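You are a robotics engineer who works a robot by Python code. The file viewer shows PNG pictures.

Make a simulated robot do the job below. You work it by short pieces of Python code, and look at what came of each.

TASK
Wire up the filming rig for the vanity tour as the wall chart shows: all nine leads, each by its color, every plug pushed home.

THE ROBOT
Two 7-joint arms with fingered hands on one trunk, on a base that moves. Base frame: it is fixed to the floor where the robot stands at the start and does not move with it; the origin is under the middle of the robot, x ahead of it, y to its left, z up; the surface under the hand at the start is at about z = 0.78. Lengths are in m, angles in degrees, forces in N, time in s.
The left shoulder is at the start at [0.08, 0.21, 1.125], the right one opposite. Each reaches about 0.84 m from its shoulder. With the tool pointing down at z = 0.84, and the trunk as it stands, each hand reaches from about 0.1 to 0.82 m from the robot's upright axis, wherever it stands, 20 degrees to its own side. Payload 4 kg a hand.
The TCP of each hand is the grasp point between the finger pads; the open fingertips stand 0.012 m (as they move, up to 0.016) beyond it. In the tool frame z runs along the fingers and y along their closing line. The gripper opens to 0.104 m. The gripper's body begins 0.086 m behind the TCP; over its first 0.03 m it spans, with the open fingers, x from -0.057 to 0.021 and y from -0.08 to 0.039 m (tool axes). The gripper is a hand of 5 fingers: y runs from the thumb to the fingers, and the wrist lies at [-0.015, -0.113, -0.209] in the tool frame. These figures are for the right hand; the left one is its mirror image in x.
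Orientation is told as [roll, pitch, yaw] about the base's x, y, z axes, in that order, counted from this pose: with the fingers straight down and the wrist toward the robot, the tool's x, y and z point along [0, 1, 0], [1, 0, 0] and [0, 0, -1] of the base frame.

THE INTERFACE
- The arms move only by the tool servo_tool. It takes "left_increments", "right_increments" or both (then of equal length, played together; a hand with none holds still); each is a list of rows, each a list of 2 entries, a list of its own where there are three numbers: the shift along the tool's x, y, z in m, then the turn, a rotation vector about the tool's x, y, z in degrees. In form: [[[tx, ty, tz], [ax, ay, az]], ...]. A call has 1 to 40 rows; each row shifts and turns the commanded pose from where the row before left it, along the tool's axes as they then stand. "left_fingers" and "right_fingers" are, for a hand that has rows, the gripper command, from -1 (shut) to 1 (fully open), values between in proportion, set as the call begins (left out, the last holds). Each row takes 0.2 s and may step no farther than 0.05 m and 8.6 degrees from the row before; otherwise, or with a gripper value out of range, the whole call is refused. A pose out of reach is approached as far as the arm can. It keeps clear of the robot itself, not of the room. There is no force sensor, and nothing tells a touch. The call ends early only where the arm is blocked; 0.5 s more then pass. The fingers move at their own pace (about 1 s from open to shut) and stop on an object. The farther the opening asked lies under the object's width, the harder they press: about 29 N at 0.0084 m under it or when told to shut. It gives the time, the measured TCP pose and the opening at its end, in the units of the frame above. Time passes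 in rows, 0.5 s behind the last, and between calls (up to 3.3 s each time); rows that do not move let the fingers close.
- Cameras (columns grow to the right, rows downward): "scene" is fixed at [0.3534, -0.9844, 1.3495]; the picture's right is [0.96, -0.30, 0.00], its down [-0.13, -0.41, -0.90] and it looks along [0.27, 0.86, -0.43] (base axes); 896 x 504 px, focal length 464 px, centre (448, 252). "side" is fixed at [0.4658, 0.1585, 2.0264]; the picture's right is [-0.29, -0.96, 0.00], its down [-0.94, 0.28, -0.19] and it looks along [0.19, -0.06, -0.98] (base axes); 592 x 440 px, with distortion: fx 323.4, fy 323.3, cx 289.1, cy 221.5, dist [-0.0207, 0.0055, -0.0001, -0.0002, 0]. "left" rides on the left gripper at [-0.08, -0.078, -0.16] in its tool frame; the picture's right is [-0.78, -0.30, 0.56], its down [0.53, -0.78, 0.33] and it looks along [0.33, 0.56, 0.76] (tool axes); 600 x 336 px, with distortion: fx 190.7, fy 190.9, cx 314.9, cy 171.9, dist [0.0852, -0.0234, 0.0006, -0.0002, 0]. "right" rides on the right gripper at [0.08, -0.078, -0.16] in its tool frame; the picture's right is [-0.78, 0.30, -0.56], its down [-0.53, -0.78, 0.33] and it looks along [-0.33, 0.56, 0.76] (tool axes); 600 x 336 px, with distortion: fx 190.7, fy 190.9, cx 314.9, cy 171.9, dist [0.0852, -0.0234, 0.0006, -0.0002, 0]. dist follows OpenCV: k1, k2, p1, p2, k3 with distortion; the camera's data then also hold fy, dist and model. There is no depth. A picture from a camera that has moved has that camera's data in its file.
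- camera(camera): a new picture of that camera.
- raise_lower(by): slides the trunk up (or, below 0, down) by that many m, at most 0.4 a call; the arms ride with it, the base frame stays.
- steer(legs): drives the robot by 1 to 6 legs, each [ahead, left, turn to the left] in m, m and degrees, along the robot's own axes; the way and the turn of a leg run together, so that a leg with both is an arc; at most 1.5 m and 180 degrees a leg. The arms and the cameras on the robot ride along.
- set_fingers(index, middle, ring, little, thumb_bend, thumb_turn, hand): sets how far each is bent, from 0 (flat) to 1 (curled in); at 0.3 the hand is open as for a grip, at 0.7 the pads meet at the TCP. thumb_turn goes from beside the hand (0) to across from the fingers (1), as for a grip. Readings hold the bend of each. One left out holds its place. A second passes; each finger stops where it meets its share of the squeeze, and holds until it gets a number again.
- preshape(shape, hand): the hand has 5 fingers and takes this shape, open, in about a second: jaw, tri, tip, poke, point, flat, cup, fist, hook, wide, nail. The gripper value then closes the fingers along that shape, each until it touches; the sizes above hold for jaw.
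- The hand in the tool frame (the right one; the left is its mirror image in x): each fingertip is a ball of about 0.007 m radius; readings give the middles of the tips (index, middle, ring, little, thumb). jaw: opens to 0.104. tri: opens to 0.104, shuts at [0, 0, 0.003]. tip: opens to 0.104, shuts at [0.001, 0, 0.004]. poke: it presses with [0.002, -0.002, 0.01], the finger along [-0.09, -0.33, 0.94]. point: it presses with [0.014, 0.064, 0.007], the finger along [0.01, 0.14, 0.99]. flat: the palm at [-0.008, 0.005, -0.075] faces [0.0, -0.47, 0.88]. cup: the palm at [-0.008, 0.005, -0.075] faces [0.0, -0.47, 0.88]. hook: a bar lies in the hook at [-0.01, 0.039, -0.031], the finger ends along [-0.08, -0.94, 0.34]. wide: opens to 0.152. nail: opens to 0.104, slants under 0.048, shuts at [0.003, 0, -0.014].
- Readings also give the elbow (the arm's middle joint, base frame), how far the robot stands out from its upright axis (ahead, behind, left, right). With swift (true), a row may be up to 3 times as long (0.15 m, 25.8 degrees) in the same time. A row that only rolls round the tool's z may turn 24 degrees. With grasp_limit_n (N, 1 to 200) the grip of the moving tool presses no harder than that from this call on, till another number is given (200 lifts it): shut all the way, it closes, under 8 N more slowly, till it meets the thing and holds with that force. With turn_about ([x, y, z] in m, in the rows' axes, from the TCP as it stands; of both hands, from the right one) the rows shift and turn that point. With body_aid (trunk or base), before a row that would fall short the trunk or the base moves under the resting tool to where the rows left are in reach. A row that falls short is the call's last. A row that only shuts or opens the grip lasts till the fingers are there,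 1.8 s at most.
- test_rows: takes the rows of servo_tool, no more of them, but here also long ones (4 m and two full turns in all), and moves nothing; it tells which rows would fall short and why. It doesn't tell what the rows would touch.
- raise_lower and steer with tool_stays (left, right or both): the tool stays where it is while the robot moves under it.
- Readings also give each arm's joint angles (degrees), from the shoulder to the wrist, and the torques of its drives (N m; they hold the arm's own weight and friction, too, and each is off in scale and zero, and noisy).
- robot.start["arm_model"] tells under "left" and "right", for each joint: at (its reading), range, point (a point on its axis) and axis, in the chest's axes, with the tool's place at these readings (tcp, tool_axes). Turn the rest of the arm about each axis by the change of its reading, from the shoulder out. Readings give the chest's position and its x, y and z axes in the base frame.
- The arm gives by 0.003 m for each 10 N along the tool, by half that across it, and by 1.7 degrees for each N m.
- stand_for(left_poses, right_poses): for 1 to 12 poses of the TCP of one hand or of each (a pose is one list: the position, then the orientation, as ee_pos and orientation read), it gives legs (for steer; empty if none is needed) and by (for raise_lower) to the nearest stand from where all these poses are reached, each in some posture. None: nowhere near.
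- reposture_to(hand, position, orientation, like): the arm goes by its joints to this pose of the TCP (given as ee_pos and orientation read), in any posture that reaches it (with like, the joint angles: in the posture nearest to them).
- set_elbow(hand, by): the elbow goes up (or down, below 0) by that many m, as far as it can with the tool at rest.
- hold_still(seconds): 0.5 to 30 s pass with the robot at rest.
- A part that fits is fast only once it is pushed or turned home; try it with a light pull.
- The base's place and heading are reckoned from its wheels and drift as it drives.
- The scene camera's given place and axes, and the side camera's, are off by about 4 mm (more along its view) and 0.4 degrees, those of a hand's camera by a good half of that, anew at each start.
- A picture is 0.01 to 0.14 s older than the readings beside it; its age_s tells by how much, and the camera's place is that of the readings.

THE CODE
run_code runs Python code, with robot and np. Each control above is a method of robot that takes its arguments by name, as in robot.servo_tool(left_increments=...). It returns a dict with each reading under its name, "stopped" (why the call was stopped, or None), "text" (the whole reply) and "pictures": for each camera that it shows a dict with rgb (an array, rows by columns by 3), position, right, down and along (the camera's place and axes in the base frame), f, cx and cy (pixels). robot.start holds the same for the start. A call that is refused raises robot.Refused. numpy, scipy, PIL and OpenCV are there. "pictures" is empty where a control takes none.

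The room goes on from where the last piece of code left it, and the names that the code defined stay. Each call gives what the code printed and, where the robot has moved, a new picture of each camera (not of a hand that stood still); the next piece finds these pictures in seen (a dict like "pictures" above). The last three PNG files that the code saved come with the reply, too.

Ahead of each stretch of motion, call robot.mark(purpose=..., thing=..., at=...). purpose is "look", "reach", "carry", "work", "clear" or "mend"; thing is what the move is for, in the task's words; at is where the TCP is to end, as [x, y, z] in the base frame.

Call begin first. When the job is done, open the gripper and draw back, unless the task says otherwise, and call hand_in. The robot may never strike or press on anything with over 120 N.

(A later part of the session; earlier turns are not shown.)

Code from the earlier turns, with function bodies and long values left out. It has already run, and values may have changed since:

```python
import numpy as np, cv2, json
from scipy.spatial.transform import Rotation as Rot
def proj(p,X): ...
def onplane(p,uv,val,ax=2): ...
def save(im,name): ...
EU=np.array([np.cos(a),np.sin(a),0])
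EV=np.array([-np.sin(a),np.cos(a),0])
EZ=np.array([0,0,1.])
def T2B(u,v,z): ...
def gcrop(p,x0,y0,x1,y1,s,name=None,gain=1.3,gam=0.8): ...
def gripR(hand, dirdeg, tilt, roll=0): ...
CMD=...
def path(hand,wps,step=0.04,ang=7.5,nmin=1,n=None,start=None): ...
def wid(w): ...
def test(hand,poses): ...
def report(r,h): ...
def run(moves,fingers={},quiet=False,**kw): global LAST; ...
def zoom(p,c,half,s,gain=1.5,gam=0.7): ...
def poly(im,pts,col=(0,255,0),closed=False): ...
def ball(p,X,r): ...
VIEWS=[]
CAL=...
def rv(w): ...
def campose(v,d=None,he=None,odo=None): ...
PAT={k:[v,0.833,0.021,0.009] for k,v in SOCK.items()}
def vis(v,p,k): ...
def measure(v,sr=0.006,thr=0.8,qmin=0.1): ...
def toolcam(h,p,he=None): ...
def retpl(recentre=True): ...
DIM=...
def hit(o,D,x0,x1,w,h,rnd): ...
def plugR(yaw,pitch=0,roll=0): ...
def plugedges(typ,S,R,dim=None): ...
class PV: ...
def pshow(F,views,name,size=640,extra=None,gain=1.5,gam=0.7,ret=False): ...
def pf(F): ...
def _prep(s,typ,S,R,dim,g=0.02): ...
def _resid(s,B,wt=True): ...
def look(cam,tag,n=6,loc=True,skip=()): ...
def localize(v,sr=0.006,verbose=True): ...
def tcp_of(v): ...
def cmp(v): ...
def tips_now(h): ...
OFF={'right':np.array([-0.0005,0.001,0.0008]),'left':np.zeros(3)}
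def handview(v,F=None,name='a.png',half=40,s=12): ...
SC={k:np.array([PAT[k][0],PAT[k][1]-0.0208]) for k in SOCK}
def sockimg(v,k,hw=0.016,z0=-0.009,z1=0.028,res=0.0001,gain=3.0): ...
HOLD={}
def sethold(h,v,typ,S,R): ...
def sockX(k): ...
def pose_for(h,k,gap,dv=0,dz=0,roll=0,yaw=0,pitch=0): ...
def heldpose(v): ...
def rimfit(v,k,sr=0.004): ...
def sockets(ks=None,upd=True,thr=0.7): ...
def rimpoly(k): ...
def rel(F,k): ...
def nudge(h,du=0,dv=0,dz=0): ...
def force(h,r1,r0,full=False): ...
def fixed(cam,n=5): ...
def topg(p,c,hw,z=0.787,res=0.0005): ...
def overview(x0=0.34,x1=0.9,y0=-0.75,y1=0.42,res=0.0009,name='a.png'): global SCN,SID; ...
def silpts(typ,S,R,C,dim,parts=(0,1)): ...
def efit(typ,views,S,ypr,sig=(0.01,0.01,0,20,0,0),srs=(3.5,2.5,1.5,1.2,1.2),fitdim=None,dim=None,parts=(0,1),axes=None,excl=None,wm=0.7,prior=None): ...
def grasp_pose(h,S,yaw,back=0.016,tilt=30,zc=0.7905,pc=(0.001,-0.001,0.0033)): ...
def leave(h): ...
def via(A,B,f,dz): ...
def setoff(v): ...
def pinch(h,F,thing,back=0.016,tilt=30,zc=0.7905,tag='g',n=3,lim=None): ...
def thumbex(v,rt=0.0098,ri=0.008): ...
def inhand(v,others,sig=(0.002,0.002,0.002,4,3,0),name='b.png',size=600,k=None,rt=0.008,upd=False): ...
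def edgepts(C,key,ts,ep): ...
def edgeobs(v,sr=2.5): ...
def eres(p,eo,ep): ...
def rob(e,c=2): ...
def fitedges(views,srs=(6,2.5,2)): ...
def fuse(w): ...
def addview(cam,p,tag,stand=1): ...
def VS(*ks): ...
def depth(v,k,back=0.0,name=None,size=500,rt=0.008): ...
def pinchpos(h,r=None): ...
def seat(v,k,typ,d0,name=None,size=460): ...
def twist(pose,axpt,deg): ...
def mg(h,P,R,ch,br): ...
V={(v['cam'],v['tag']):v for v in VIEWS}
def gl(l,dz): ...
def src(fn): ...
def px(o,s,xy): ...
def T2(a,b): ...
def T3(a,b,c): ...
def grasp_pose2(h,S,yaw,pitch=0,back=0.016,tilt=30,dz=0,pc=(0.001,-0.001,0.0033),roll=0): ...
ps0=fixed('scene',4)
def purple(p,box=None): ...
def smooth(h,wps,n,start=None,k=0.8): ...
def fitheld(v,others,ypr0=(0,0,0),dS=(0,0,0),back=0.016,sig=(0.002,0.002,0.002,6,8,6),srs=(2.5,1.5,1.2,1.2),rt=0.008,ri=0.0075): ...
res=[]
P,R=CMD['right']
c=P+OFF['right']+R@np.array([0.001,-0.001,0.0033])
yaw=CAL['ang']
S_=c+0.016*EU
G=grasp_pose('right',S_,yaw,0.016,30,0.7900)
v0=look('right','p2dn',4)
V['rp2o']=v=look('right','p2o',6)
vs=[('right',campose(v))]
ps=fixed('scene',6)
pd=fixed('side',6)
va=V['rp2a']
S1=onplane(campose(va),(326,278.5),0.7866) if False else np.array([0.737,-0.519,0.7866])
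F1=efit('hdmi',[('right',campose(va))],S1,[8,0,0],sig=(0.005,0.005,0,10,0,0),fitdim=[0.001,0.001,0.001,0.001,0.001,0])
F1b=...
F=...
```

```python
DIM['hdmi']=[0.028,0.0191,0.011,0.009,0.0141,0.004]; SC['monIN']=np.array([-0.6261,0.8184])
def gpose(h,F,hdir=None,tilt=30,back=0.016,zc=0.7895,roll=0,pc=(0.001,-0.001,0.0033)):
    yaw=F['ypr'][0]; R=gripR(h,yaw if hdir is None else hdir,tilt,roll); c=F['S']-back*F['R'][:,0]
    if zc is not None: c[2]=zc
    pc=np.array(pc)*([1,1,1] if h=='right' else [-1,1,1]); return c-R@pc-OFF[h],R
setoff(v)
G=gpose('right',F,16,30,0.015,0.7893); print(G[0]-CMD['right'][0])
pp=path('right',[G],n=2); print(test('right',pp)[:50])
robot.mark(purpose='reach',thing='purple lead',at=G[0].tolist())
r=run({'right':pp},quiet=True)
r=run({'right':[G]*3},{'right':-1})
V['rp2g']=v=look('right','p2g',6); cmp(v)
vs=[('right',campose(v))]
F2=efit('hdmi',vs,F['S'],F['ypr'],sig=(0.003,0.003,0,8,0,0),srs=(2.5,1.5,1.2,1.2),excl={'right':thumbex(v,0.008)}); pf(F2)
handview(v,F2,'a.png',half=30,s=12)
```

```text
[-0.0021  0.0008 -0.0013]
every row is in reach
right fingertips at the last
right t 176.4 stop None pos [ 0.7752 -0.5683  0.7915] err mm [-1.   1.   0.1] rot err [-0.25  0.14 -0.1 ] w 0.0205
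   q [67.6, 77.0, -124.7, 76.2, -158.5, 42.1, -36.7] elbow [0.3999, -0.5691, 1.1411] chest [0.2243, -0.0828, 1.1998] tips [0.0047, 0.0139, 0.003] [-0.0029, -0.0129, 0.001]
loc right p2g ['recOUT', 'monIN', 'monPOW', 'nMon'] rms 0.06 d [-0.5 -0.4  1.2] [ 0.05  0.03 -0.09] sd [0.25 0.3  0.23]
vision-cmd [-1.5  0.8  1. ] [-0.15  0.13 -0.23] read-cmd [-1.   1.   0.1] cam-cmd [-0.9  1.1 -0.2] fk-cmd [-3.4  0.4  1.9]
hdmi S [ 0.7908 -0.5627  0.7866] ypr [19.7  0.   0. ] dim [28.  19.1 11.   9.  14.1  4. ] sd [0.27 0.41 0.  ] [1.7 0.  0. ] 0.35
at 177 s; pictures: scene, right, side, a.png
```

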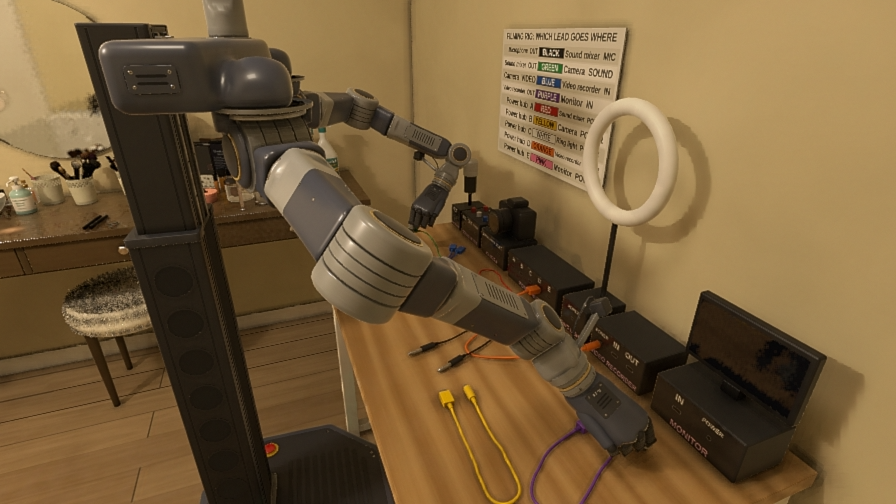

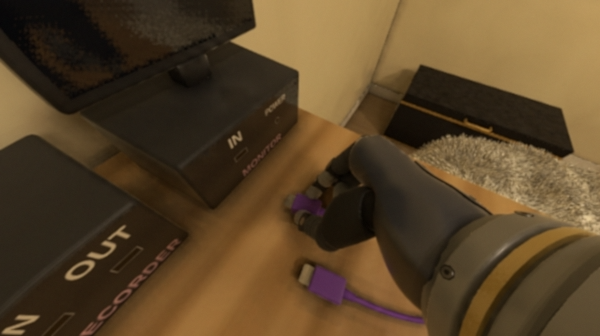

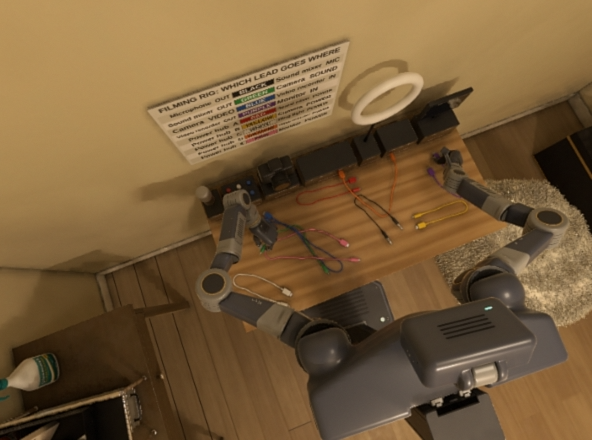

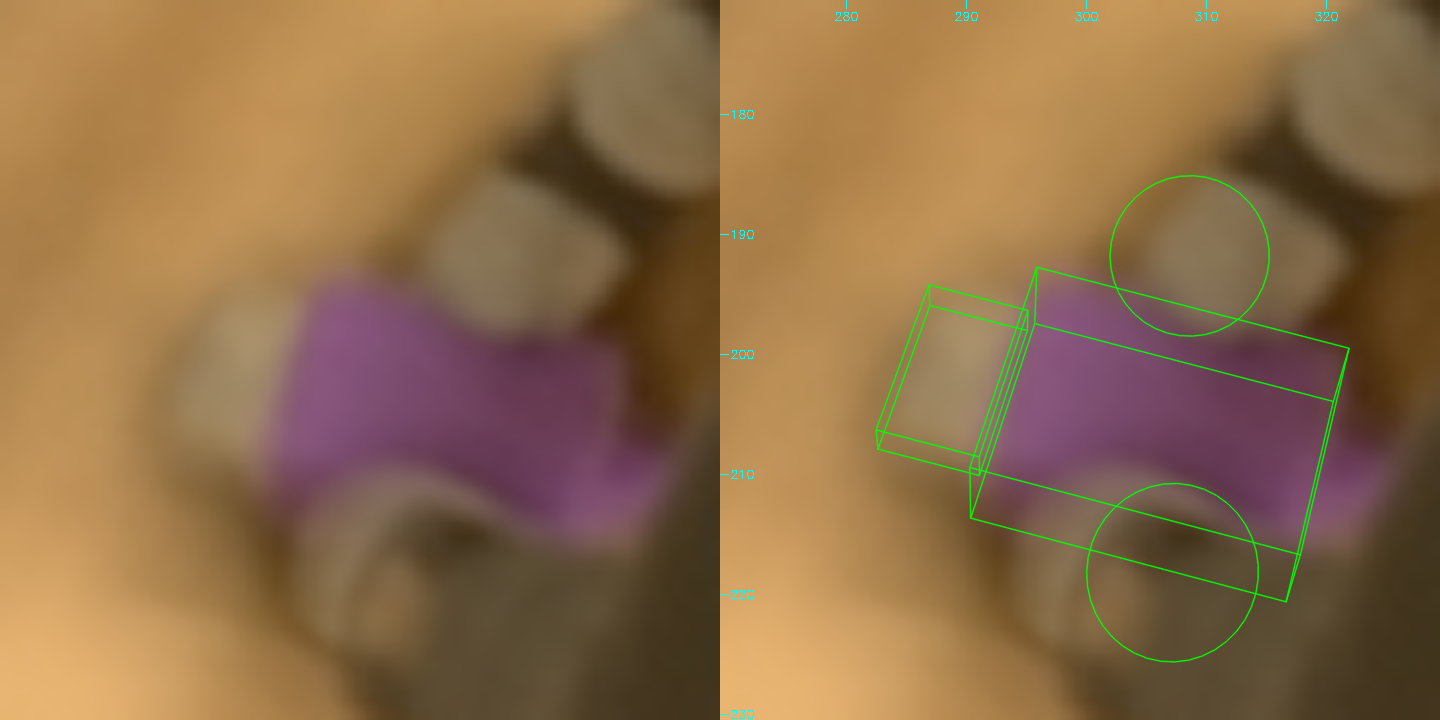

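```python
r=robot.hold_still(seconds=0.5); LAST=r; report(r,'right'); print(r['right_bend'])
V['rp2g']=v=look('right','p2g2',6); cmp(v)
vs=[('right',campose(v))]
F2=efit('hdmi',vs,F['S'],F['ypr'],sig=(0.003,0.003,0,8,0,0),srs=(2.5,1.5,1.2,1.2),excl={'right':thumbex(v,0.008)}); pf(F2)
handview(v,F2,'a.png',half=30,s=12)
```

```text
right t 177.5 stop None pos [ 0.7751 -0.5683  0.7913] err mm [-1.1  1.  -0.1] rot err [-0.25  0.14 -0.1 ] w 0.0165
   q [67.6, 77.0, -124.7, 76.1, -158.5, 42.1, -36.7] elbow [0.3999, -0.5691, 1.1411] chest [0.2243, -0.0829, 1.1998] tips [0.0006, 0.0137, 0.003] [0.0028, -0.0139, 0.0016]
[0.66, 1.0, 1.0, 1.0, 0.63, 1.0]
loc right p2g2 ['recOUT', 'monIN', 'monPOW', 'nMon'] rms 0.06 d [-0.4 -0.4  1.3] [ 0.05  0.03 -0.09] sd [0.25 0.3  0.23]
vision-cmd [-1.5  0.8  0.9] [-0.15  0.13 -0.22] read-cmd [-1.1  1.  -0.1] cam-cmd [-0.9  1.1 -0.3] fk-cmd [-3.4 -0.5  1.9]
hdmi S [ 0.7916 -0.5632  0.7866] ypr [16.7  0.   0. ] dim [28.  19.1 11.   9.  14.1  4. ] sd [0.23 0.34 0.  ] [1.4 0.  0. ] 0.25
at 177 s; pictures: scene, side, a.png
```

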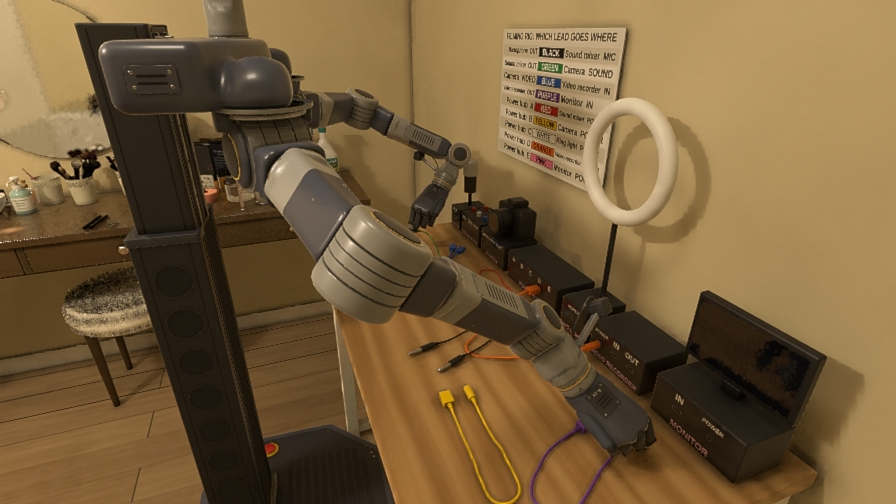

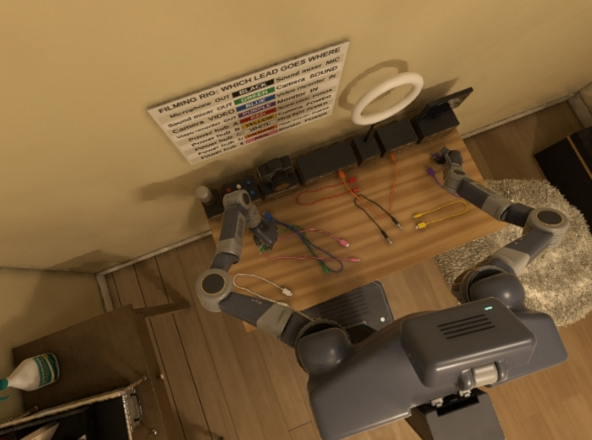

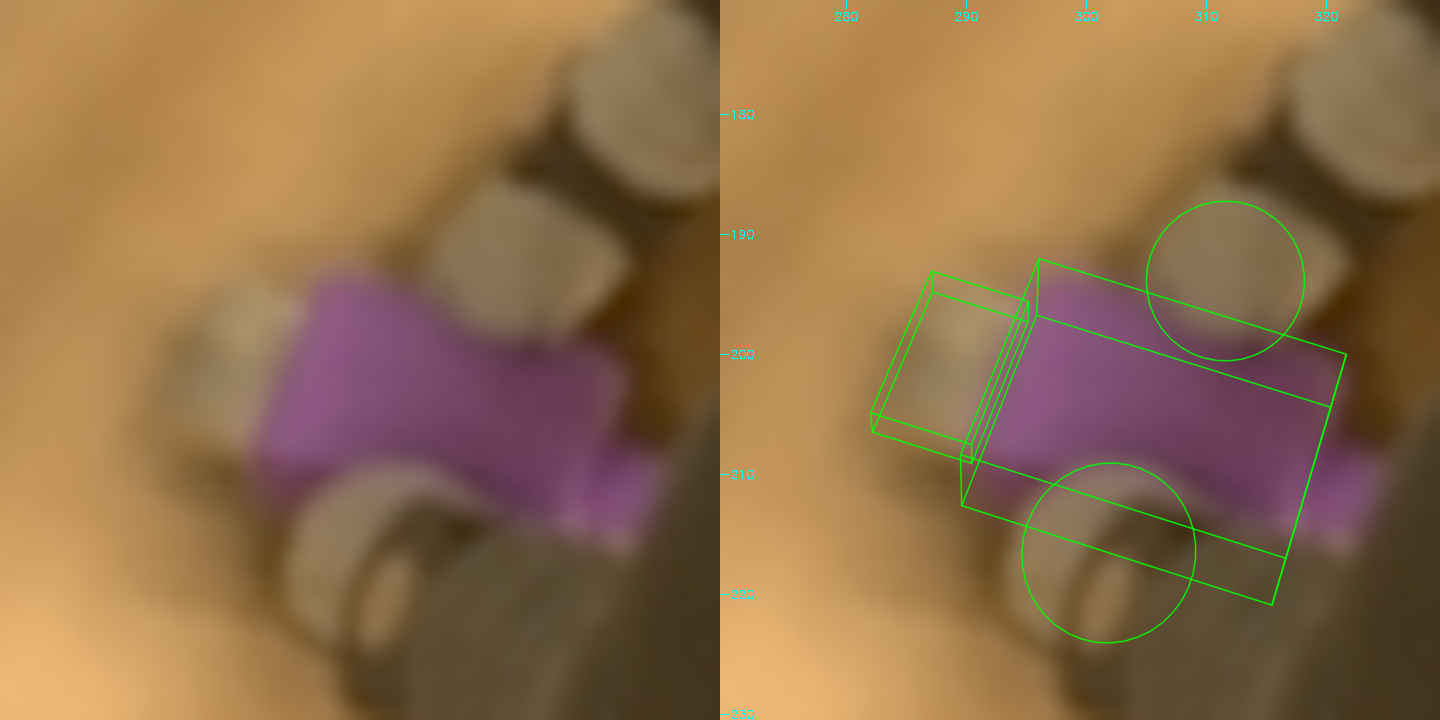

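```python
old={x['tag']:x for x in VIEWS if x['cam']=='right'}
save(np.hstack([gcrop(campose(old[t]),275,170,335,235,8,gain=2.0) for t in ('grip1','grip3','p2g2')]),'a.png')
for t in ('grip1','D20','grip3','hang','p2a','p2g','p2g2'):
    rd=old[t]['read']; print(t,rd['right_width'],rd['right_bend'],rd['right_fingertips'][0],rd['right_fingertips'][4], np.round(tcp_of(old[t])[0],4))
ims=[]
for i in range(4):
    q=robot.hold_still(seconds=0.5); print(q['right_width'],q['right_bend'],q['right_fingertips'][0],q['right_fingertips'][4])
    ims.append(gcrop(robot.camera(camera='right')['pictures']['right'],275,170,335,235,6,gain=2.0))
save(np.hstack(ims),'b.png')
```

```text
grip1 0.013 [0.65, 0.93, 0.95, 0.97, 0.64, 1.0] [0.0014, 0.0113, 0.0037] [0.0009, -0.0159, 0.0026] [ 0.6426 -0.2451  0.7928]
D20 0.0147 [0.65, 1.0, 1.0, 1.0, 0.63, 1.0] [0.0004, 0.0127, 0.0043] [0.0015, -0.0164, 0.0027] [ 0.777  -0.165   0.8223]
grip3 0.0081 [0.63, 0.93, 0.95, 0.96, 0.65, 1.0] [0.0004, 0.0137, 0.0041] [0.0009, -0.0167, 0.004] [0.7022 0.0558 0.7935]
hang 0.011 [0.66, 1.0, 1.0, 1.0, 0.64, 1.0] [0.001, 0.012, 0.0042] [0.0002, -0.0149, 0.0023] [ 0.5589 -0.0594  1.2749]
p2a 0.0113 [0.67, 1.0, 1.0, 1.0, 0.64, 1.0] [0.0016, 0.0111, 0.0036] [0.002, -0.0154, 0.0029] [ 0.7777 -0.569   0.8375]
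p2g 0.0205 [0.66, 1.0, 1.0, 1.0, 0.63, 1.0] [0.0047, 0.0139, 0.003] [-0.0029, -0.0129, 0.001] [ 0.7747 -0.5685  0.7924]
p2g2 0.0165 [0.66, 1.0, 1.0, 1.0, 0.63, 1.0] [0.0006, 0.0137, 0.003] [0.0028, -0.0139, 0.0016] [ 0.7747 -0.5685  0.7923]
0.016 [0.66, 1.0, 1.0, 1.0, 0.63, 1.0] [0.0006, 0.0137, 0.003] [0.0013, -0.0138, 0.0019]
0.016 [0.66, 1.0, 1.0, 1.0, 0.63, 1.0] [0.0006, 0.0137, 0.003] [0.0013, -0.0138, 0.0019]
0.016 [0.66, 1.0, 1.0, 1.0, 0.63, 1.0] [0.0006, 0.0137, 0.003] [0.0013, -0.0138, 0.0019]
0.0165 [0.66, 1.0, 1.0, 1.0, 0.63, 1.0] [0.0006, 0.0137, 0.003] [-0.0001, -0.0135, 0.0018]
at 180 s; pictures: scene, side, a.png, b.png
```

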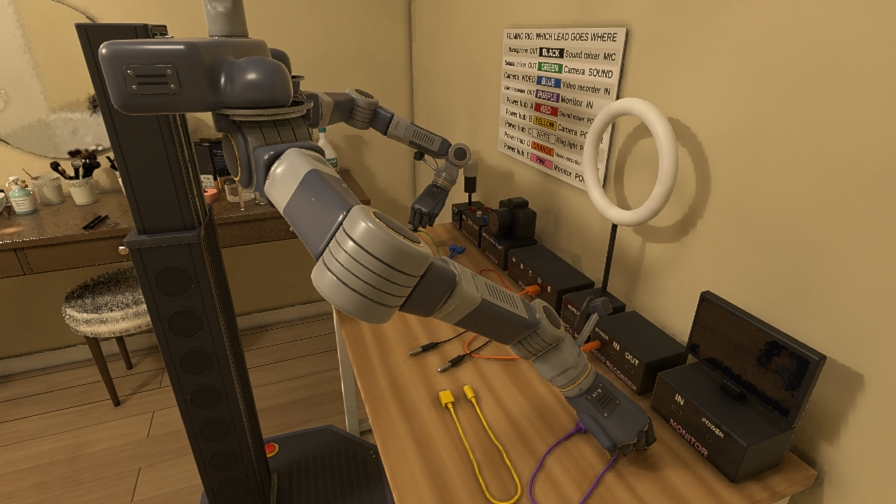

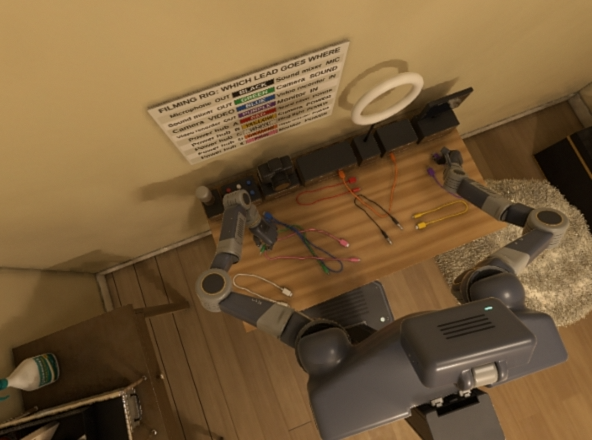

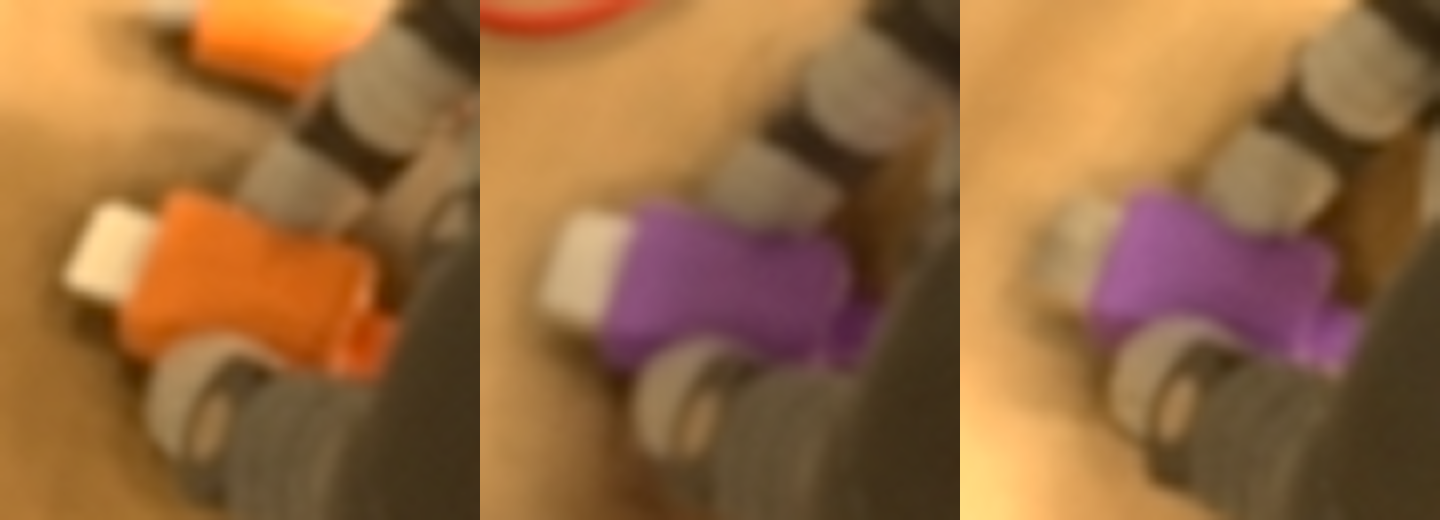

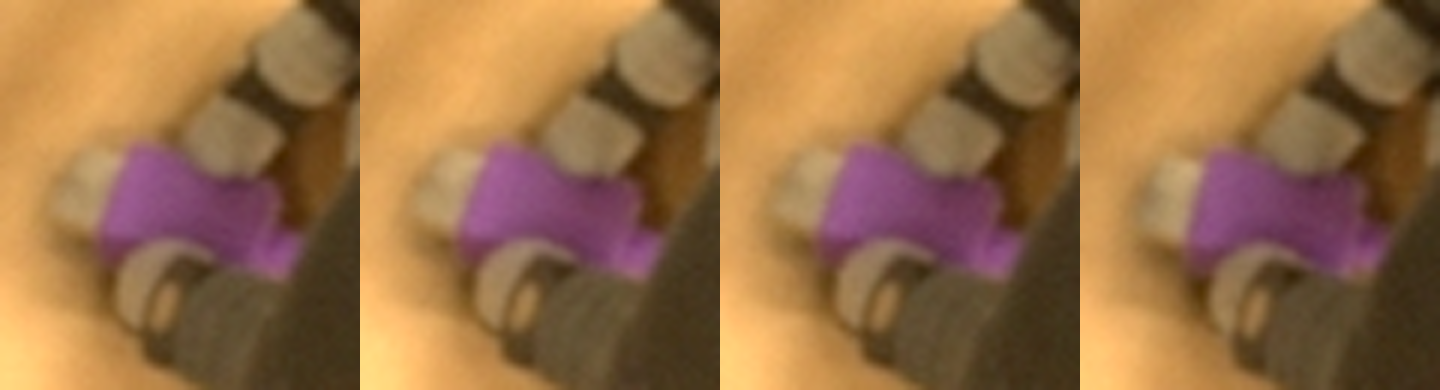

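```python
v=look('right','p2g3',3); vs=[('right',campose(v))]
F2=efit('hdmi',vs,F['S'],F['ypr'],sig=(0.003,0.003,0,8,0,0),srs=(2.5,1.5,1.2,1.2),excl={'right':thumbex(v,0.008)}); pf(F2)
sethold('right',v,'hdmi',F2['S'],F2['R']); print(HOLD['right']['S'])
OFF['right']=np.array([-0.0012,0.0008,0.0])
B=pose_for('right','monIN',0.02); P,R=CMD['right']
robot.mark(purpose='carry',thing='purple lead',at=pose_for('right','monIN',0)[0].tolist())
r=run({'right':path('right',[via((P,R),B,0.15,0.014),B],n=5)})
V['rp2b']=v=look('right','p2b',6); cmp(v); setoff(v)
ps=fixed('scene',6); pd=fixed('side',6)
F3,vs=fitheld(v,[],sig=(0.002,0.002,0.001,6,2,2)); pf(F3); rel(heldpose(v),'monIN'); rel(F3,'monIN')
pshow(F3,vs+[('d',pd),('s',ps)],'a.png',480,extra=[rimpoly('monIN')],gain=1.9)
```

```text
loc right p2g3 ['recOUT', 'monIN', 'monPOW', 'nMon'] rms 0.06 d [-0.4 -0.4  1.3] [ 0.05  0.03 -0.09] sd [0.25 0.3  0.23]
hdmi S [ 0.79   -0.5623  0.7866] ypr [22.  0.  0.] dim [28.  19.1 11.   9.  14.1  4. ] sd [0.23 0.34 0.  ] [1.6 0.  0. ] 0.3
[ 0.0114 -0.0019  0.0132]
right t 181.0 stop None pos [ 0.8085 -0.5676  0.8252] err mm [-1.6  0.   1. ] rot err [ 0.03  0.23 -0.07] w 0.016
   q [56.2, 78.1, -117.2, 70.4, -146.4, 60.8, -32.4] elbow [0.453, -0.5497, 1.1455] chest [0.2247, -0.0827, 1.1998] tips [0.0006, 0.0137, 0.003] [-0.0016, -0.013, 0.0024]
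loc right p2b ['monIN'] rms 0.01 d [-0.3  0.4 -0.3] [ 0.02  0.01 -0.  ] sd [0.43 0.51 0.89]
vision-cmd [-1.6  1.   0.6] [ 0.07  0.22 -0.1 ] read-cmd [-1.6  0.   1. ] cam-cmd [-1.3  0.5  0.9] fk-cmd [-2.8  0.   1.7]
hdmi S [ 0.8245 -0.5642  0.8186] ypr [8. 0. 0.] dim [28.  19.1 11.   9.  14.1  4. ] sd [0.21 0.5  0.89] [1.1 1.7 2. ] 0.24
tip-socket (u,v,z) mm [-20.43   0.21   0.53] yaw,pitch,roll [-0.1 -0.2  0.1]
tip-socket (u,v,z) mm [-20.83   1.97   0.15] yaw,pitch,roll [3.7 0.  0. ]
at 181 s; pictures: scene, right, side, a.png
```

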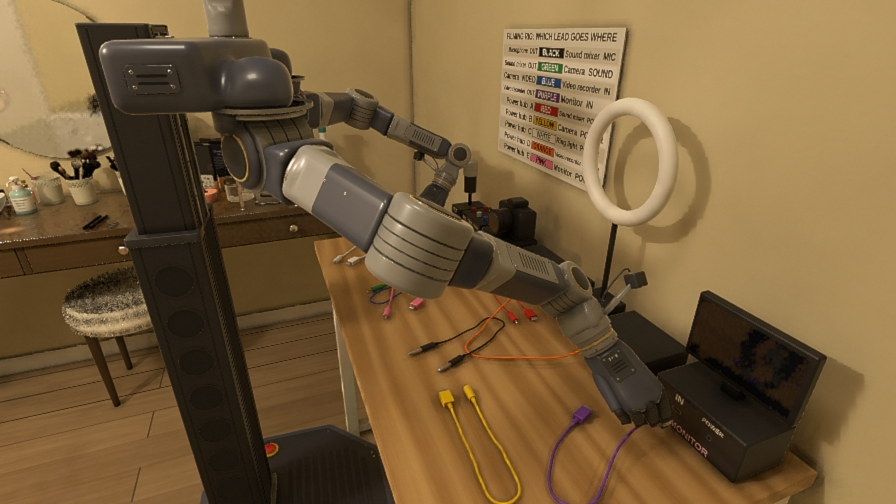

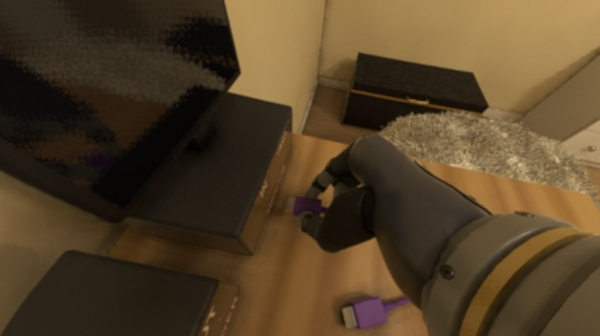

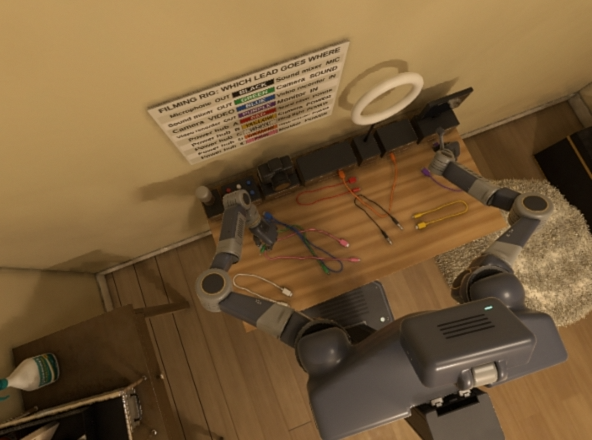

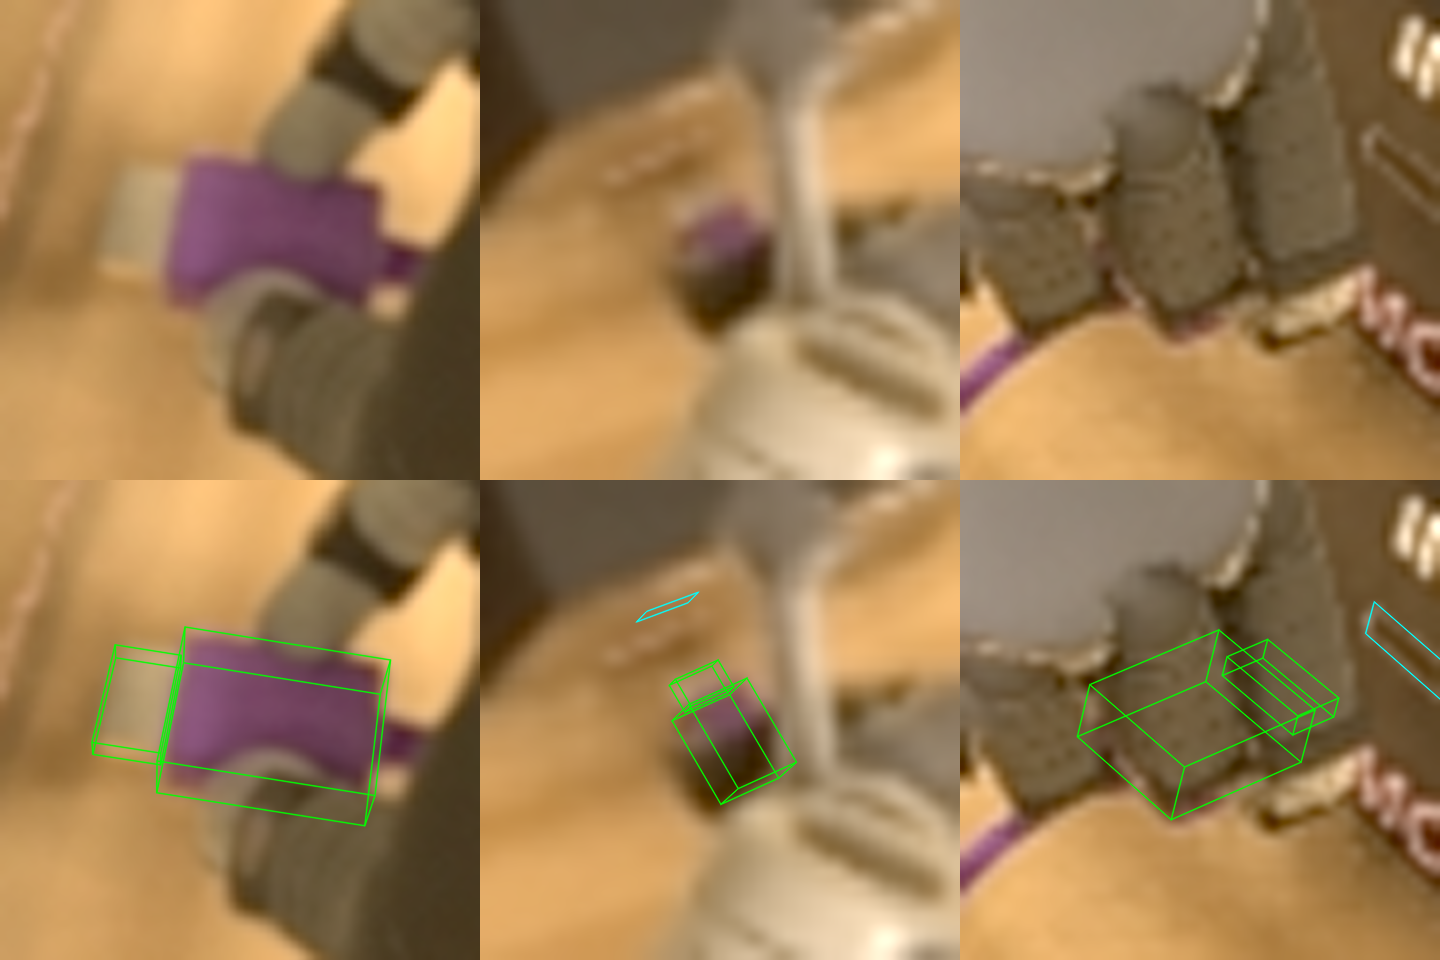

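```python
for i in range(4):
    q=robot.hold_still(seconds=0.6); print(q['right_width'],q['right_bend'],q['right_fingertips'][0],q['right_fingertips'][4])
LAST=q
V['rp2c']=v=look('right','p2c',6); setoff(v)
F3,vs=fitheld(v,[],(3.7,0,0),sig=(0.002,0.002,0.001,6,2,2)); pf(F3); rel(F3,'monIN')
ps=fixed('scene',6)
pshow(F3,vs+[('s',ps)],'a.png',560,extra=[rimpoly('monIN')],gain=1.9)
```

```text
0.016 [0.66, 1.0, 1.0, 1.0, 0.63, 1.0] [0.0006, 0.0137, 0.003] [-0.0016, -0.013, 0.0024]
0.0161 [0.66, 1.0, 1.0, 1.0, 0.63, 1.0] [0.0006, 0.0137, 0.003] [0.001, -0.0138, 0.002]
0.0161 [0.66, 1.0, 1.0, 1.0, 0.63, 1.0] [0.0006, 0.0137, 0.003] [0.001, -0.0138, 0.002]
0.0161 [0.66, 1.0, 1.0, 1.0, 0.63, 1.0] [0.0006, 0.0137, 0.003] [0.001, -0.0138, 0.002]
loc right p2c ['monIN'] rms 0.01 d [-0.3  0.4 -0.3] [ 0.01  0.01 -0.  ] sd [0.43 0.51 0.88]
hdmi S [ 0.8257 -0.5655  0.8189] ypr [ 2.1  0.2 -0. ] dim [28.  19.1 11.   9.  14.1  4. ] sd [0.23 0.49 0.91] [1.1 1.8 2. ] 0.22
tip-socket (u,v,z) mm [-19.71  -0.42   0.5 ] yaw,pitch,roll [-2.2  0.2 -0. ]
at 183 s; pictures: scene, side, a.png
```

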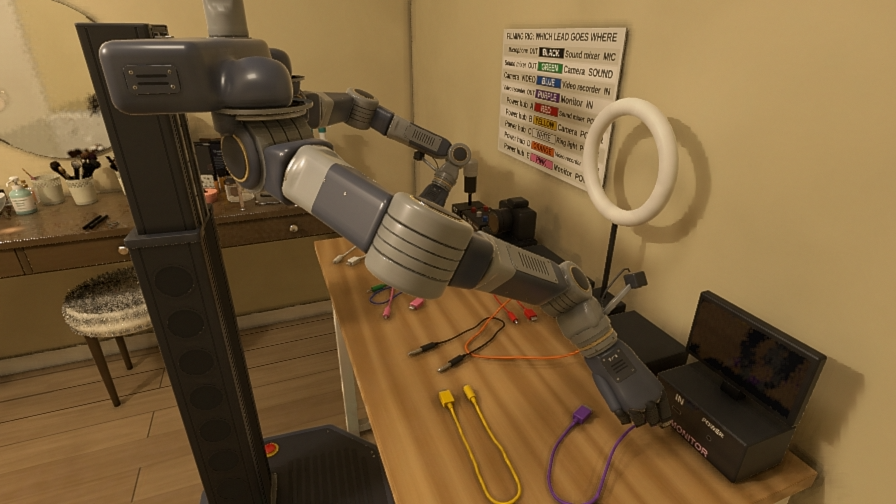

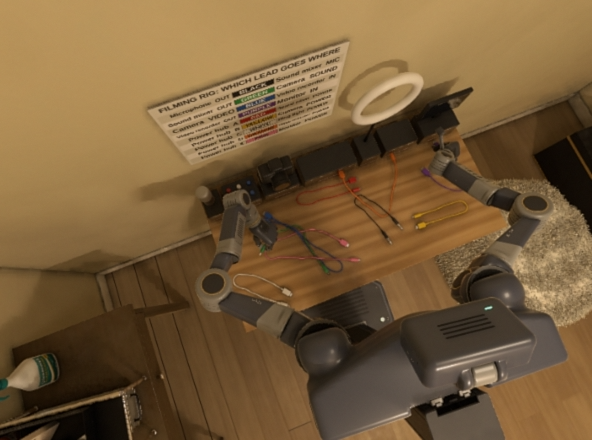

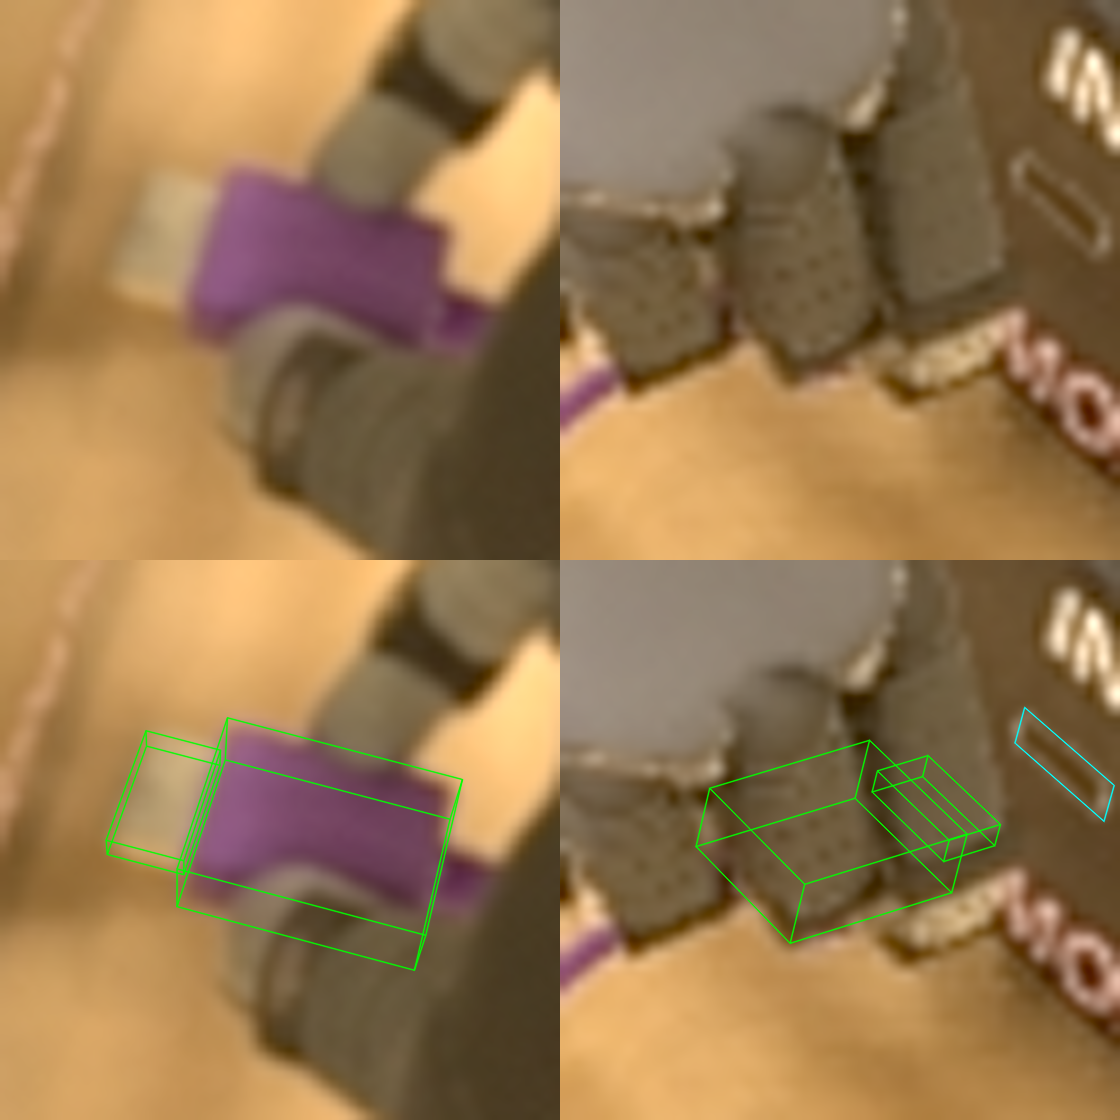

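```python
def feed(h,k,gaps,dv=0,dz=0,roll=0,**kw):
    return run({h:[pose_for(h,k,g*1e-3,dv*1e-3,dz*1e-3,roll) for g in gaps]},**kw)
robot.mark(purpose='work',thing='purple lead into monitor IN',at=pose_for('right','monIN',-0.009)[0].tolist())
r0=LAST
r=feed('right','monIN',[11,4,1,-1.5,-4],-0.4,0); force('right',r,r0)
v=look('right','p2in',5,loc=False); cmp(v); depth(v,'monIN',0.0,'a.png')
```

```text
right t 184.7 stop None pos [ 0.83   -0.5663  0.8241] err mm [-4.6  0.2  0.4] rot err [-0.17  0.44 -0.17] w 0.0161
   q [52.0, 77.5, -115.9, 64.1, -144.0, 59.6, -35.0] elbow [0.4659, -0.5329, 1.142] chest [0.2233, -0.0827, 1.1997] tips [0.0006, 0.0137, 0.003] [0.0006, -0.0135, 0.0014]
hand pushes (u,v,z) N [ 9.  -1.3 -2.3] resid [-0.47  0.74  0.08 -0.35  0.1   0.02 -0.07]
vision-cmd [-4.3 -0.4  0.3] [-0.14  0.45 -0.21] read-cmd [-4.6  0.2  0.4] cam-cmd [-4.3 -0.4  0.3] fk-cmd [-5.6 -1.   2. ]
in hand shift [-0.4  0.1  0. ] tip-socket (u,v,z) mm [ 0.81 -1.86 -0.39] yaw,pitch,roll [-1.3 -0.5 -0.1]
at 185 s; pictures: scene, right, side, a.png
```

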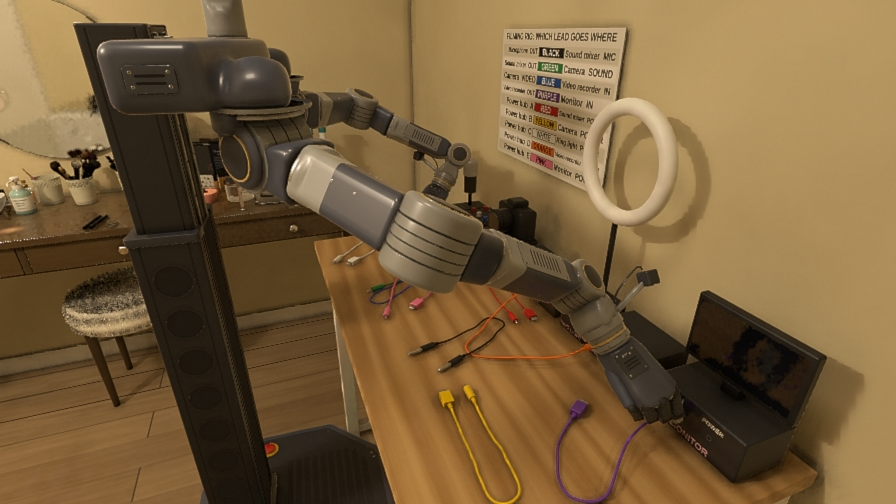

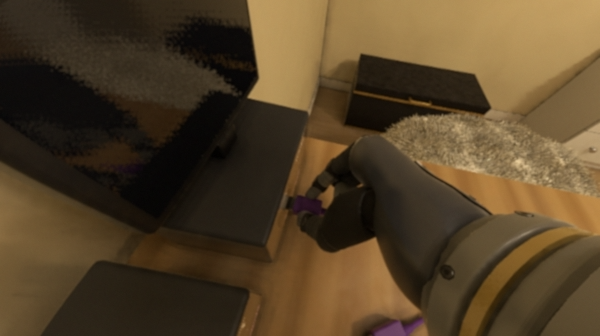

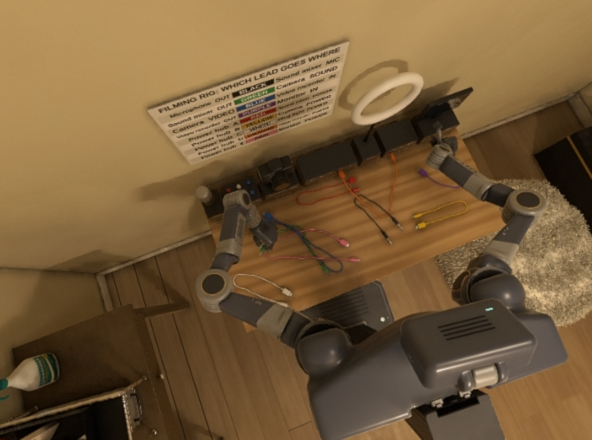

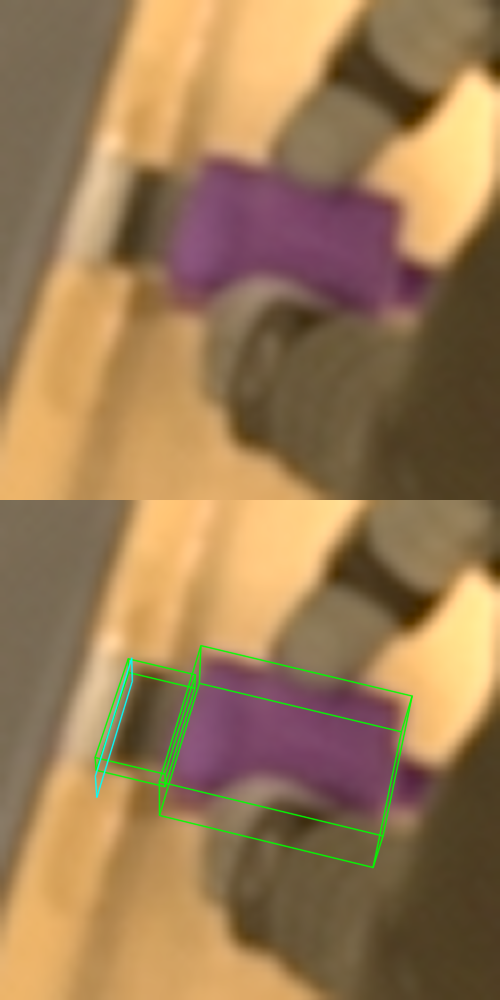

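```python
ps=fixed('scene',8); pd=fixed('side',8)
F4,vs=fitheld(v,[],sig=(0.002,0.002,0.0005,6,1,1)); rel(F4,'monIN')
def cordline(F): return [np.array([F['S']-F['R'][:,0]*0.028,F['S']-F['R'][:,0]*0.075])]
im,f_,o=zoom(ps,proj(ps,F4['S']-0.015*EU)[0],(40,28),14,2.0,0.7); raw=im.copy()
for e in plugedges('hdmi',F4['S'],F4['R'])+cordline(F4)+[rimpoly('monIN')]: poly(im,f_(proj(ps,e)))
save(np.vstack([raw,im]),'a.png')
save(np.hstack([sockimg(old_,'monIN') for old_ in (V['rp2a'],V['rp2o'],V['rp2g'],V['rp2c'])]),'b.png')
print([(x['tag'],rimfit(x,'monIN')) for x in (V['rp2g'],V['rp2c'])], rimfit(dict(cam='scene',raw=ps0,stand=1,d=np.zeros(6)),'monIN') if False else '')
sockets(['monIN','recOUT'],upd=False)
```

```text
tip-socket (u,v,z) mm [ 0.16 -2.04 -0.5 ] yaw,pitch,roll [-1.7 -0.5 -0.1]
[('p2g2', (array([-0.6263,  0.818 ]), np.float32(0.9088503), np.float64(0.5981527293762395))), ('p2c', (array([-0.6263,  0.8188]), np.float32(0.29882893), np.float64(0.2316762952295633)))] 
monIN [-0.6263  0.8181] [('sP0', [0.6, 0.3], 0.85, 0.42), ('rdown1', [-0.0, 0.3], 0.82, 0.24), ('rgrip1', [-0.0, 0.5], 0.74, 0.24), ('rhov2', [-0.2, 0.3], 0.86, 0.34), ('rgrip2', [-0.8, 0.3], 0.82, 0.35), ('rp2a', [0.2, -0.1], 0.84, 0.36), ('rp2dn', [0.2, -0.1], 0.89, 0.54), ('rp2o', [-0.0, -0.1], 0.94, 0.55), ('rp2g', [-0.0, -0.1], 0.92, 0.6), ('rp2g2', [-0.0, -0.1], 0.91, 0.6), ('rp2g3', [-0.0, -0.1], 0.9, 0.6)]
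recOUT [-0.5212  0.8183] [('rP2', [-1.0, 0.1], 0.78, 0.26), ('sP0', [0.6, -0.1], 0.85, 0.35), ('rhov1', [-0.4, 0.3], 0.79, 0.34), ('rdown1', [-0.6, 0.1], 0.82, 0.37), ('rgrip1', [-0.4, 0.1], 0.8, 0.37), ('rhov2', [-0.4, 0.1], 0.87, 0.58), ('rgrip2', [-0.4, 0.1], 0.85, 0.59), ('rnail0', [-0.6, -0.1], 0.87, 0.56), ('rnail1', [-0.4, 0.1], 0.83, 0.7), ('rp2g', [0.2, -0.1], 0.89, 0.9), ('rp2g2', [0.2, -0.1], 0.89, 0.9), ('rp2g3', [0.2, -0.1], 0.89, 0.9)]
at 185 s; pictures: a.png, b.png
```

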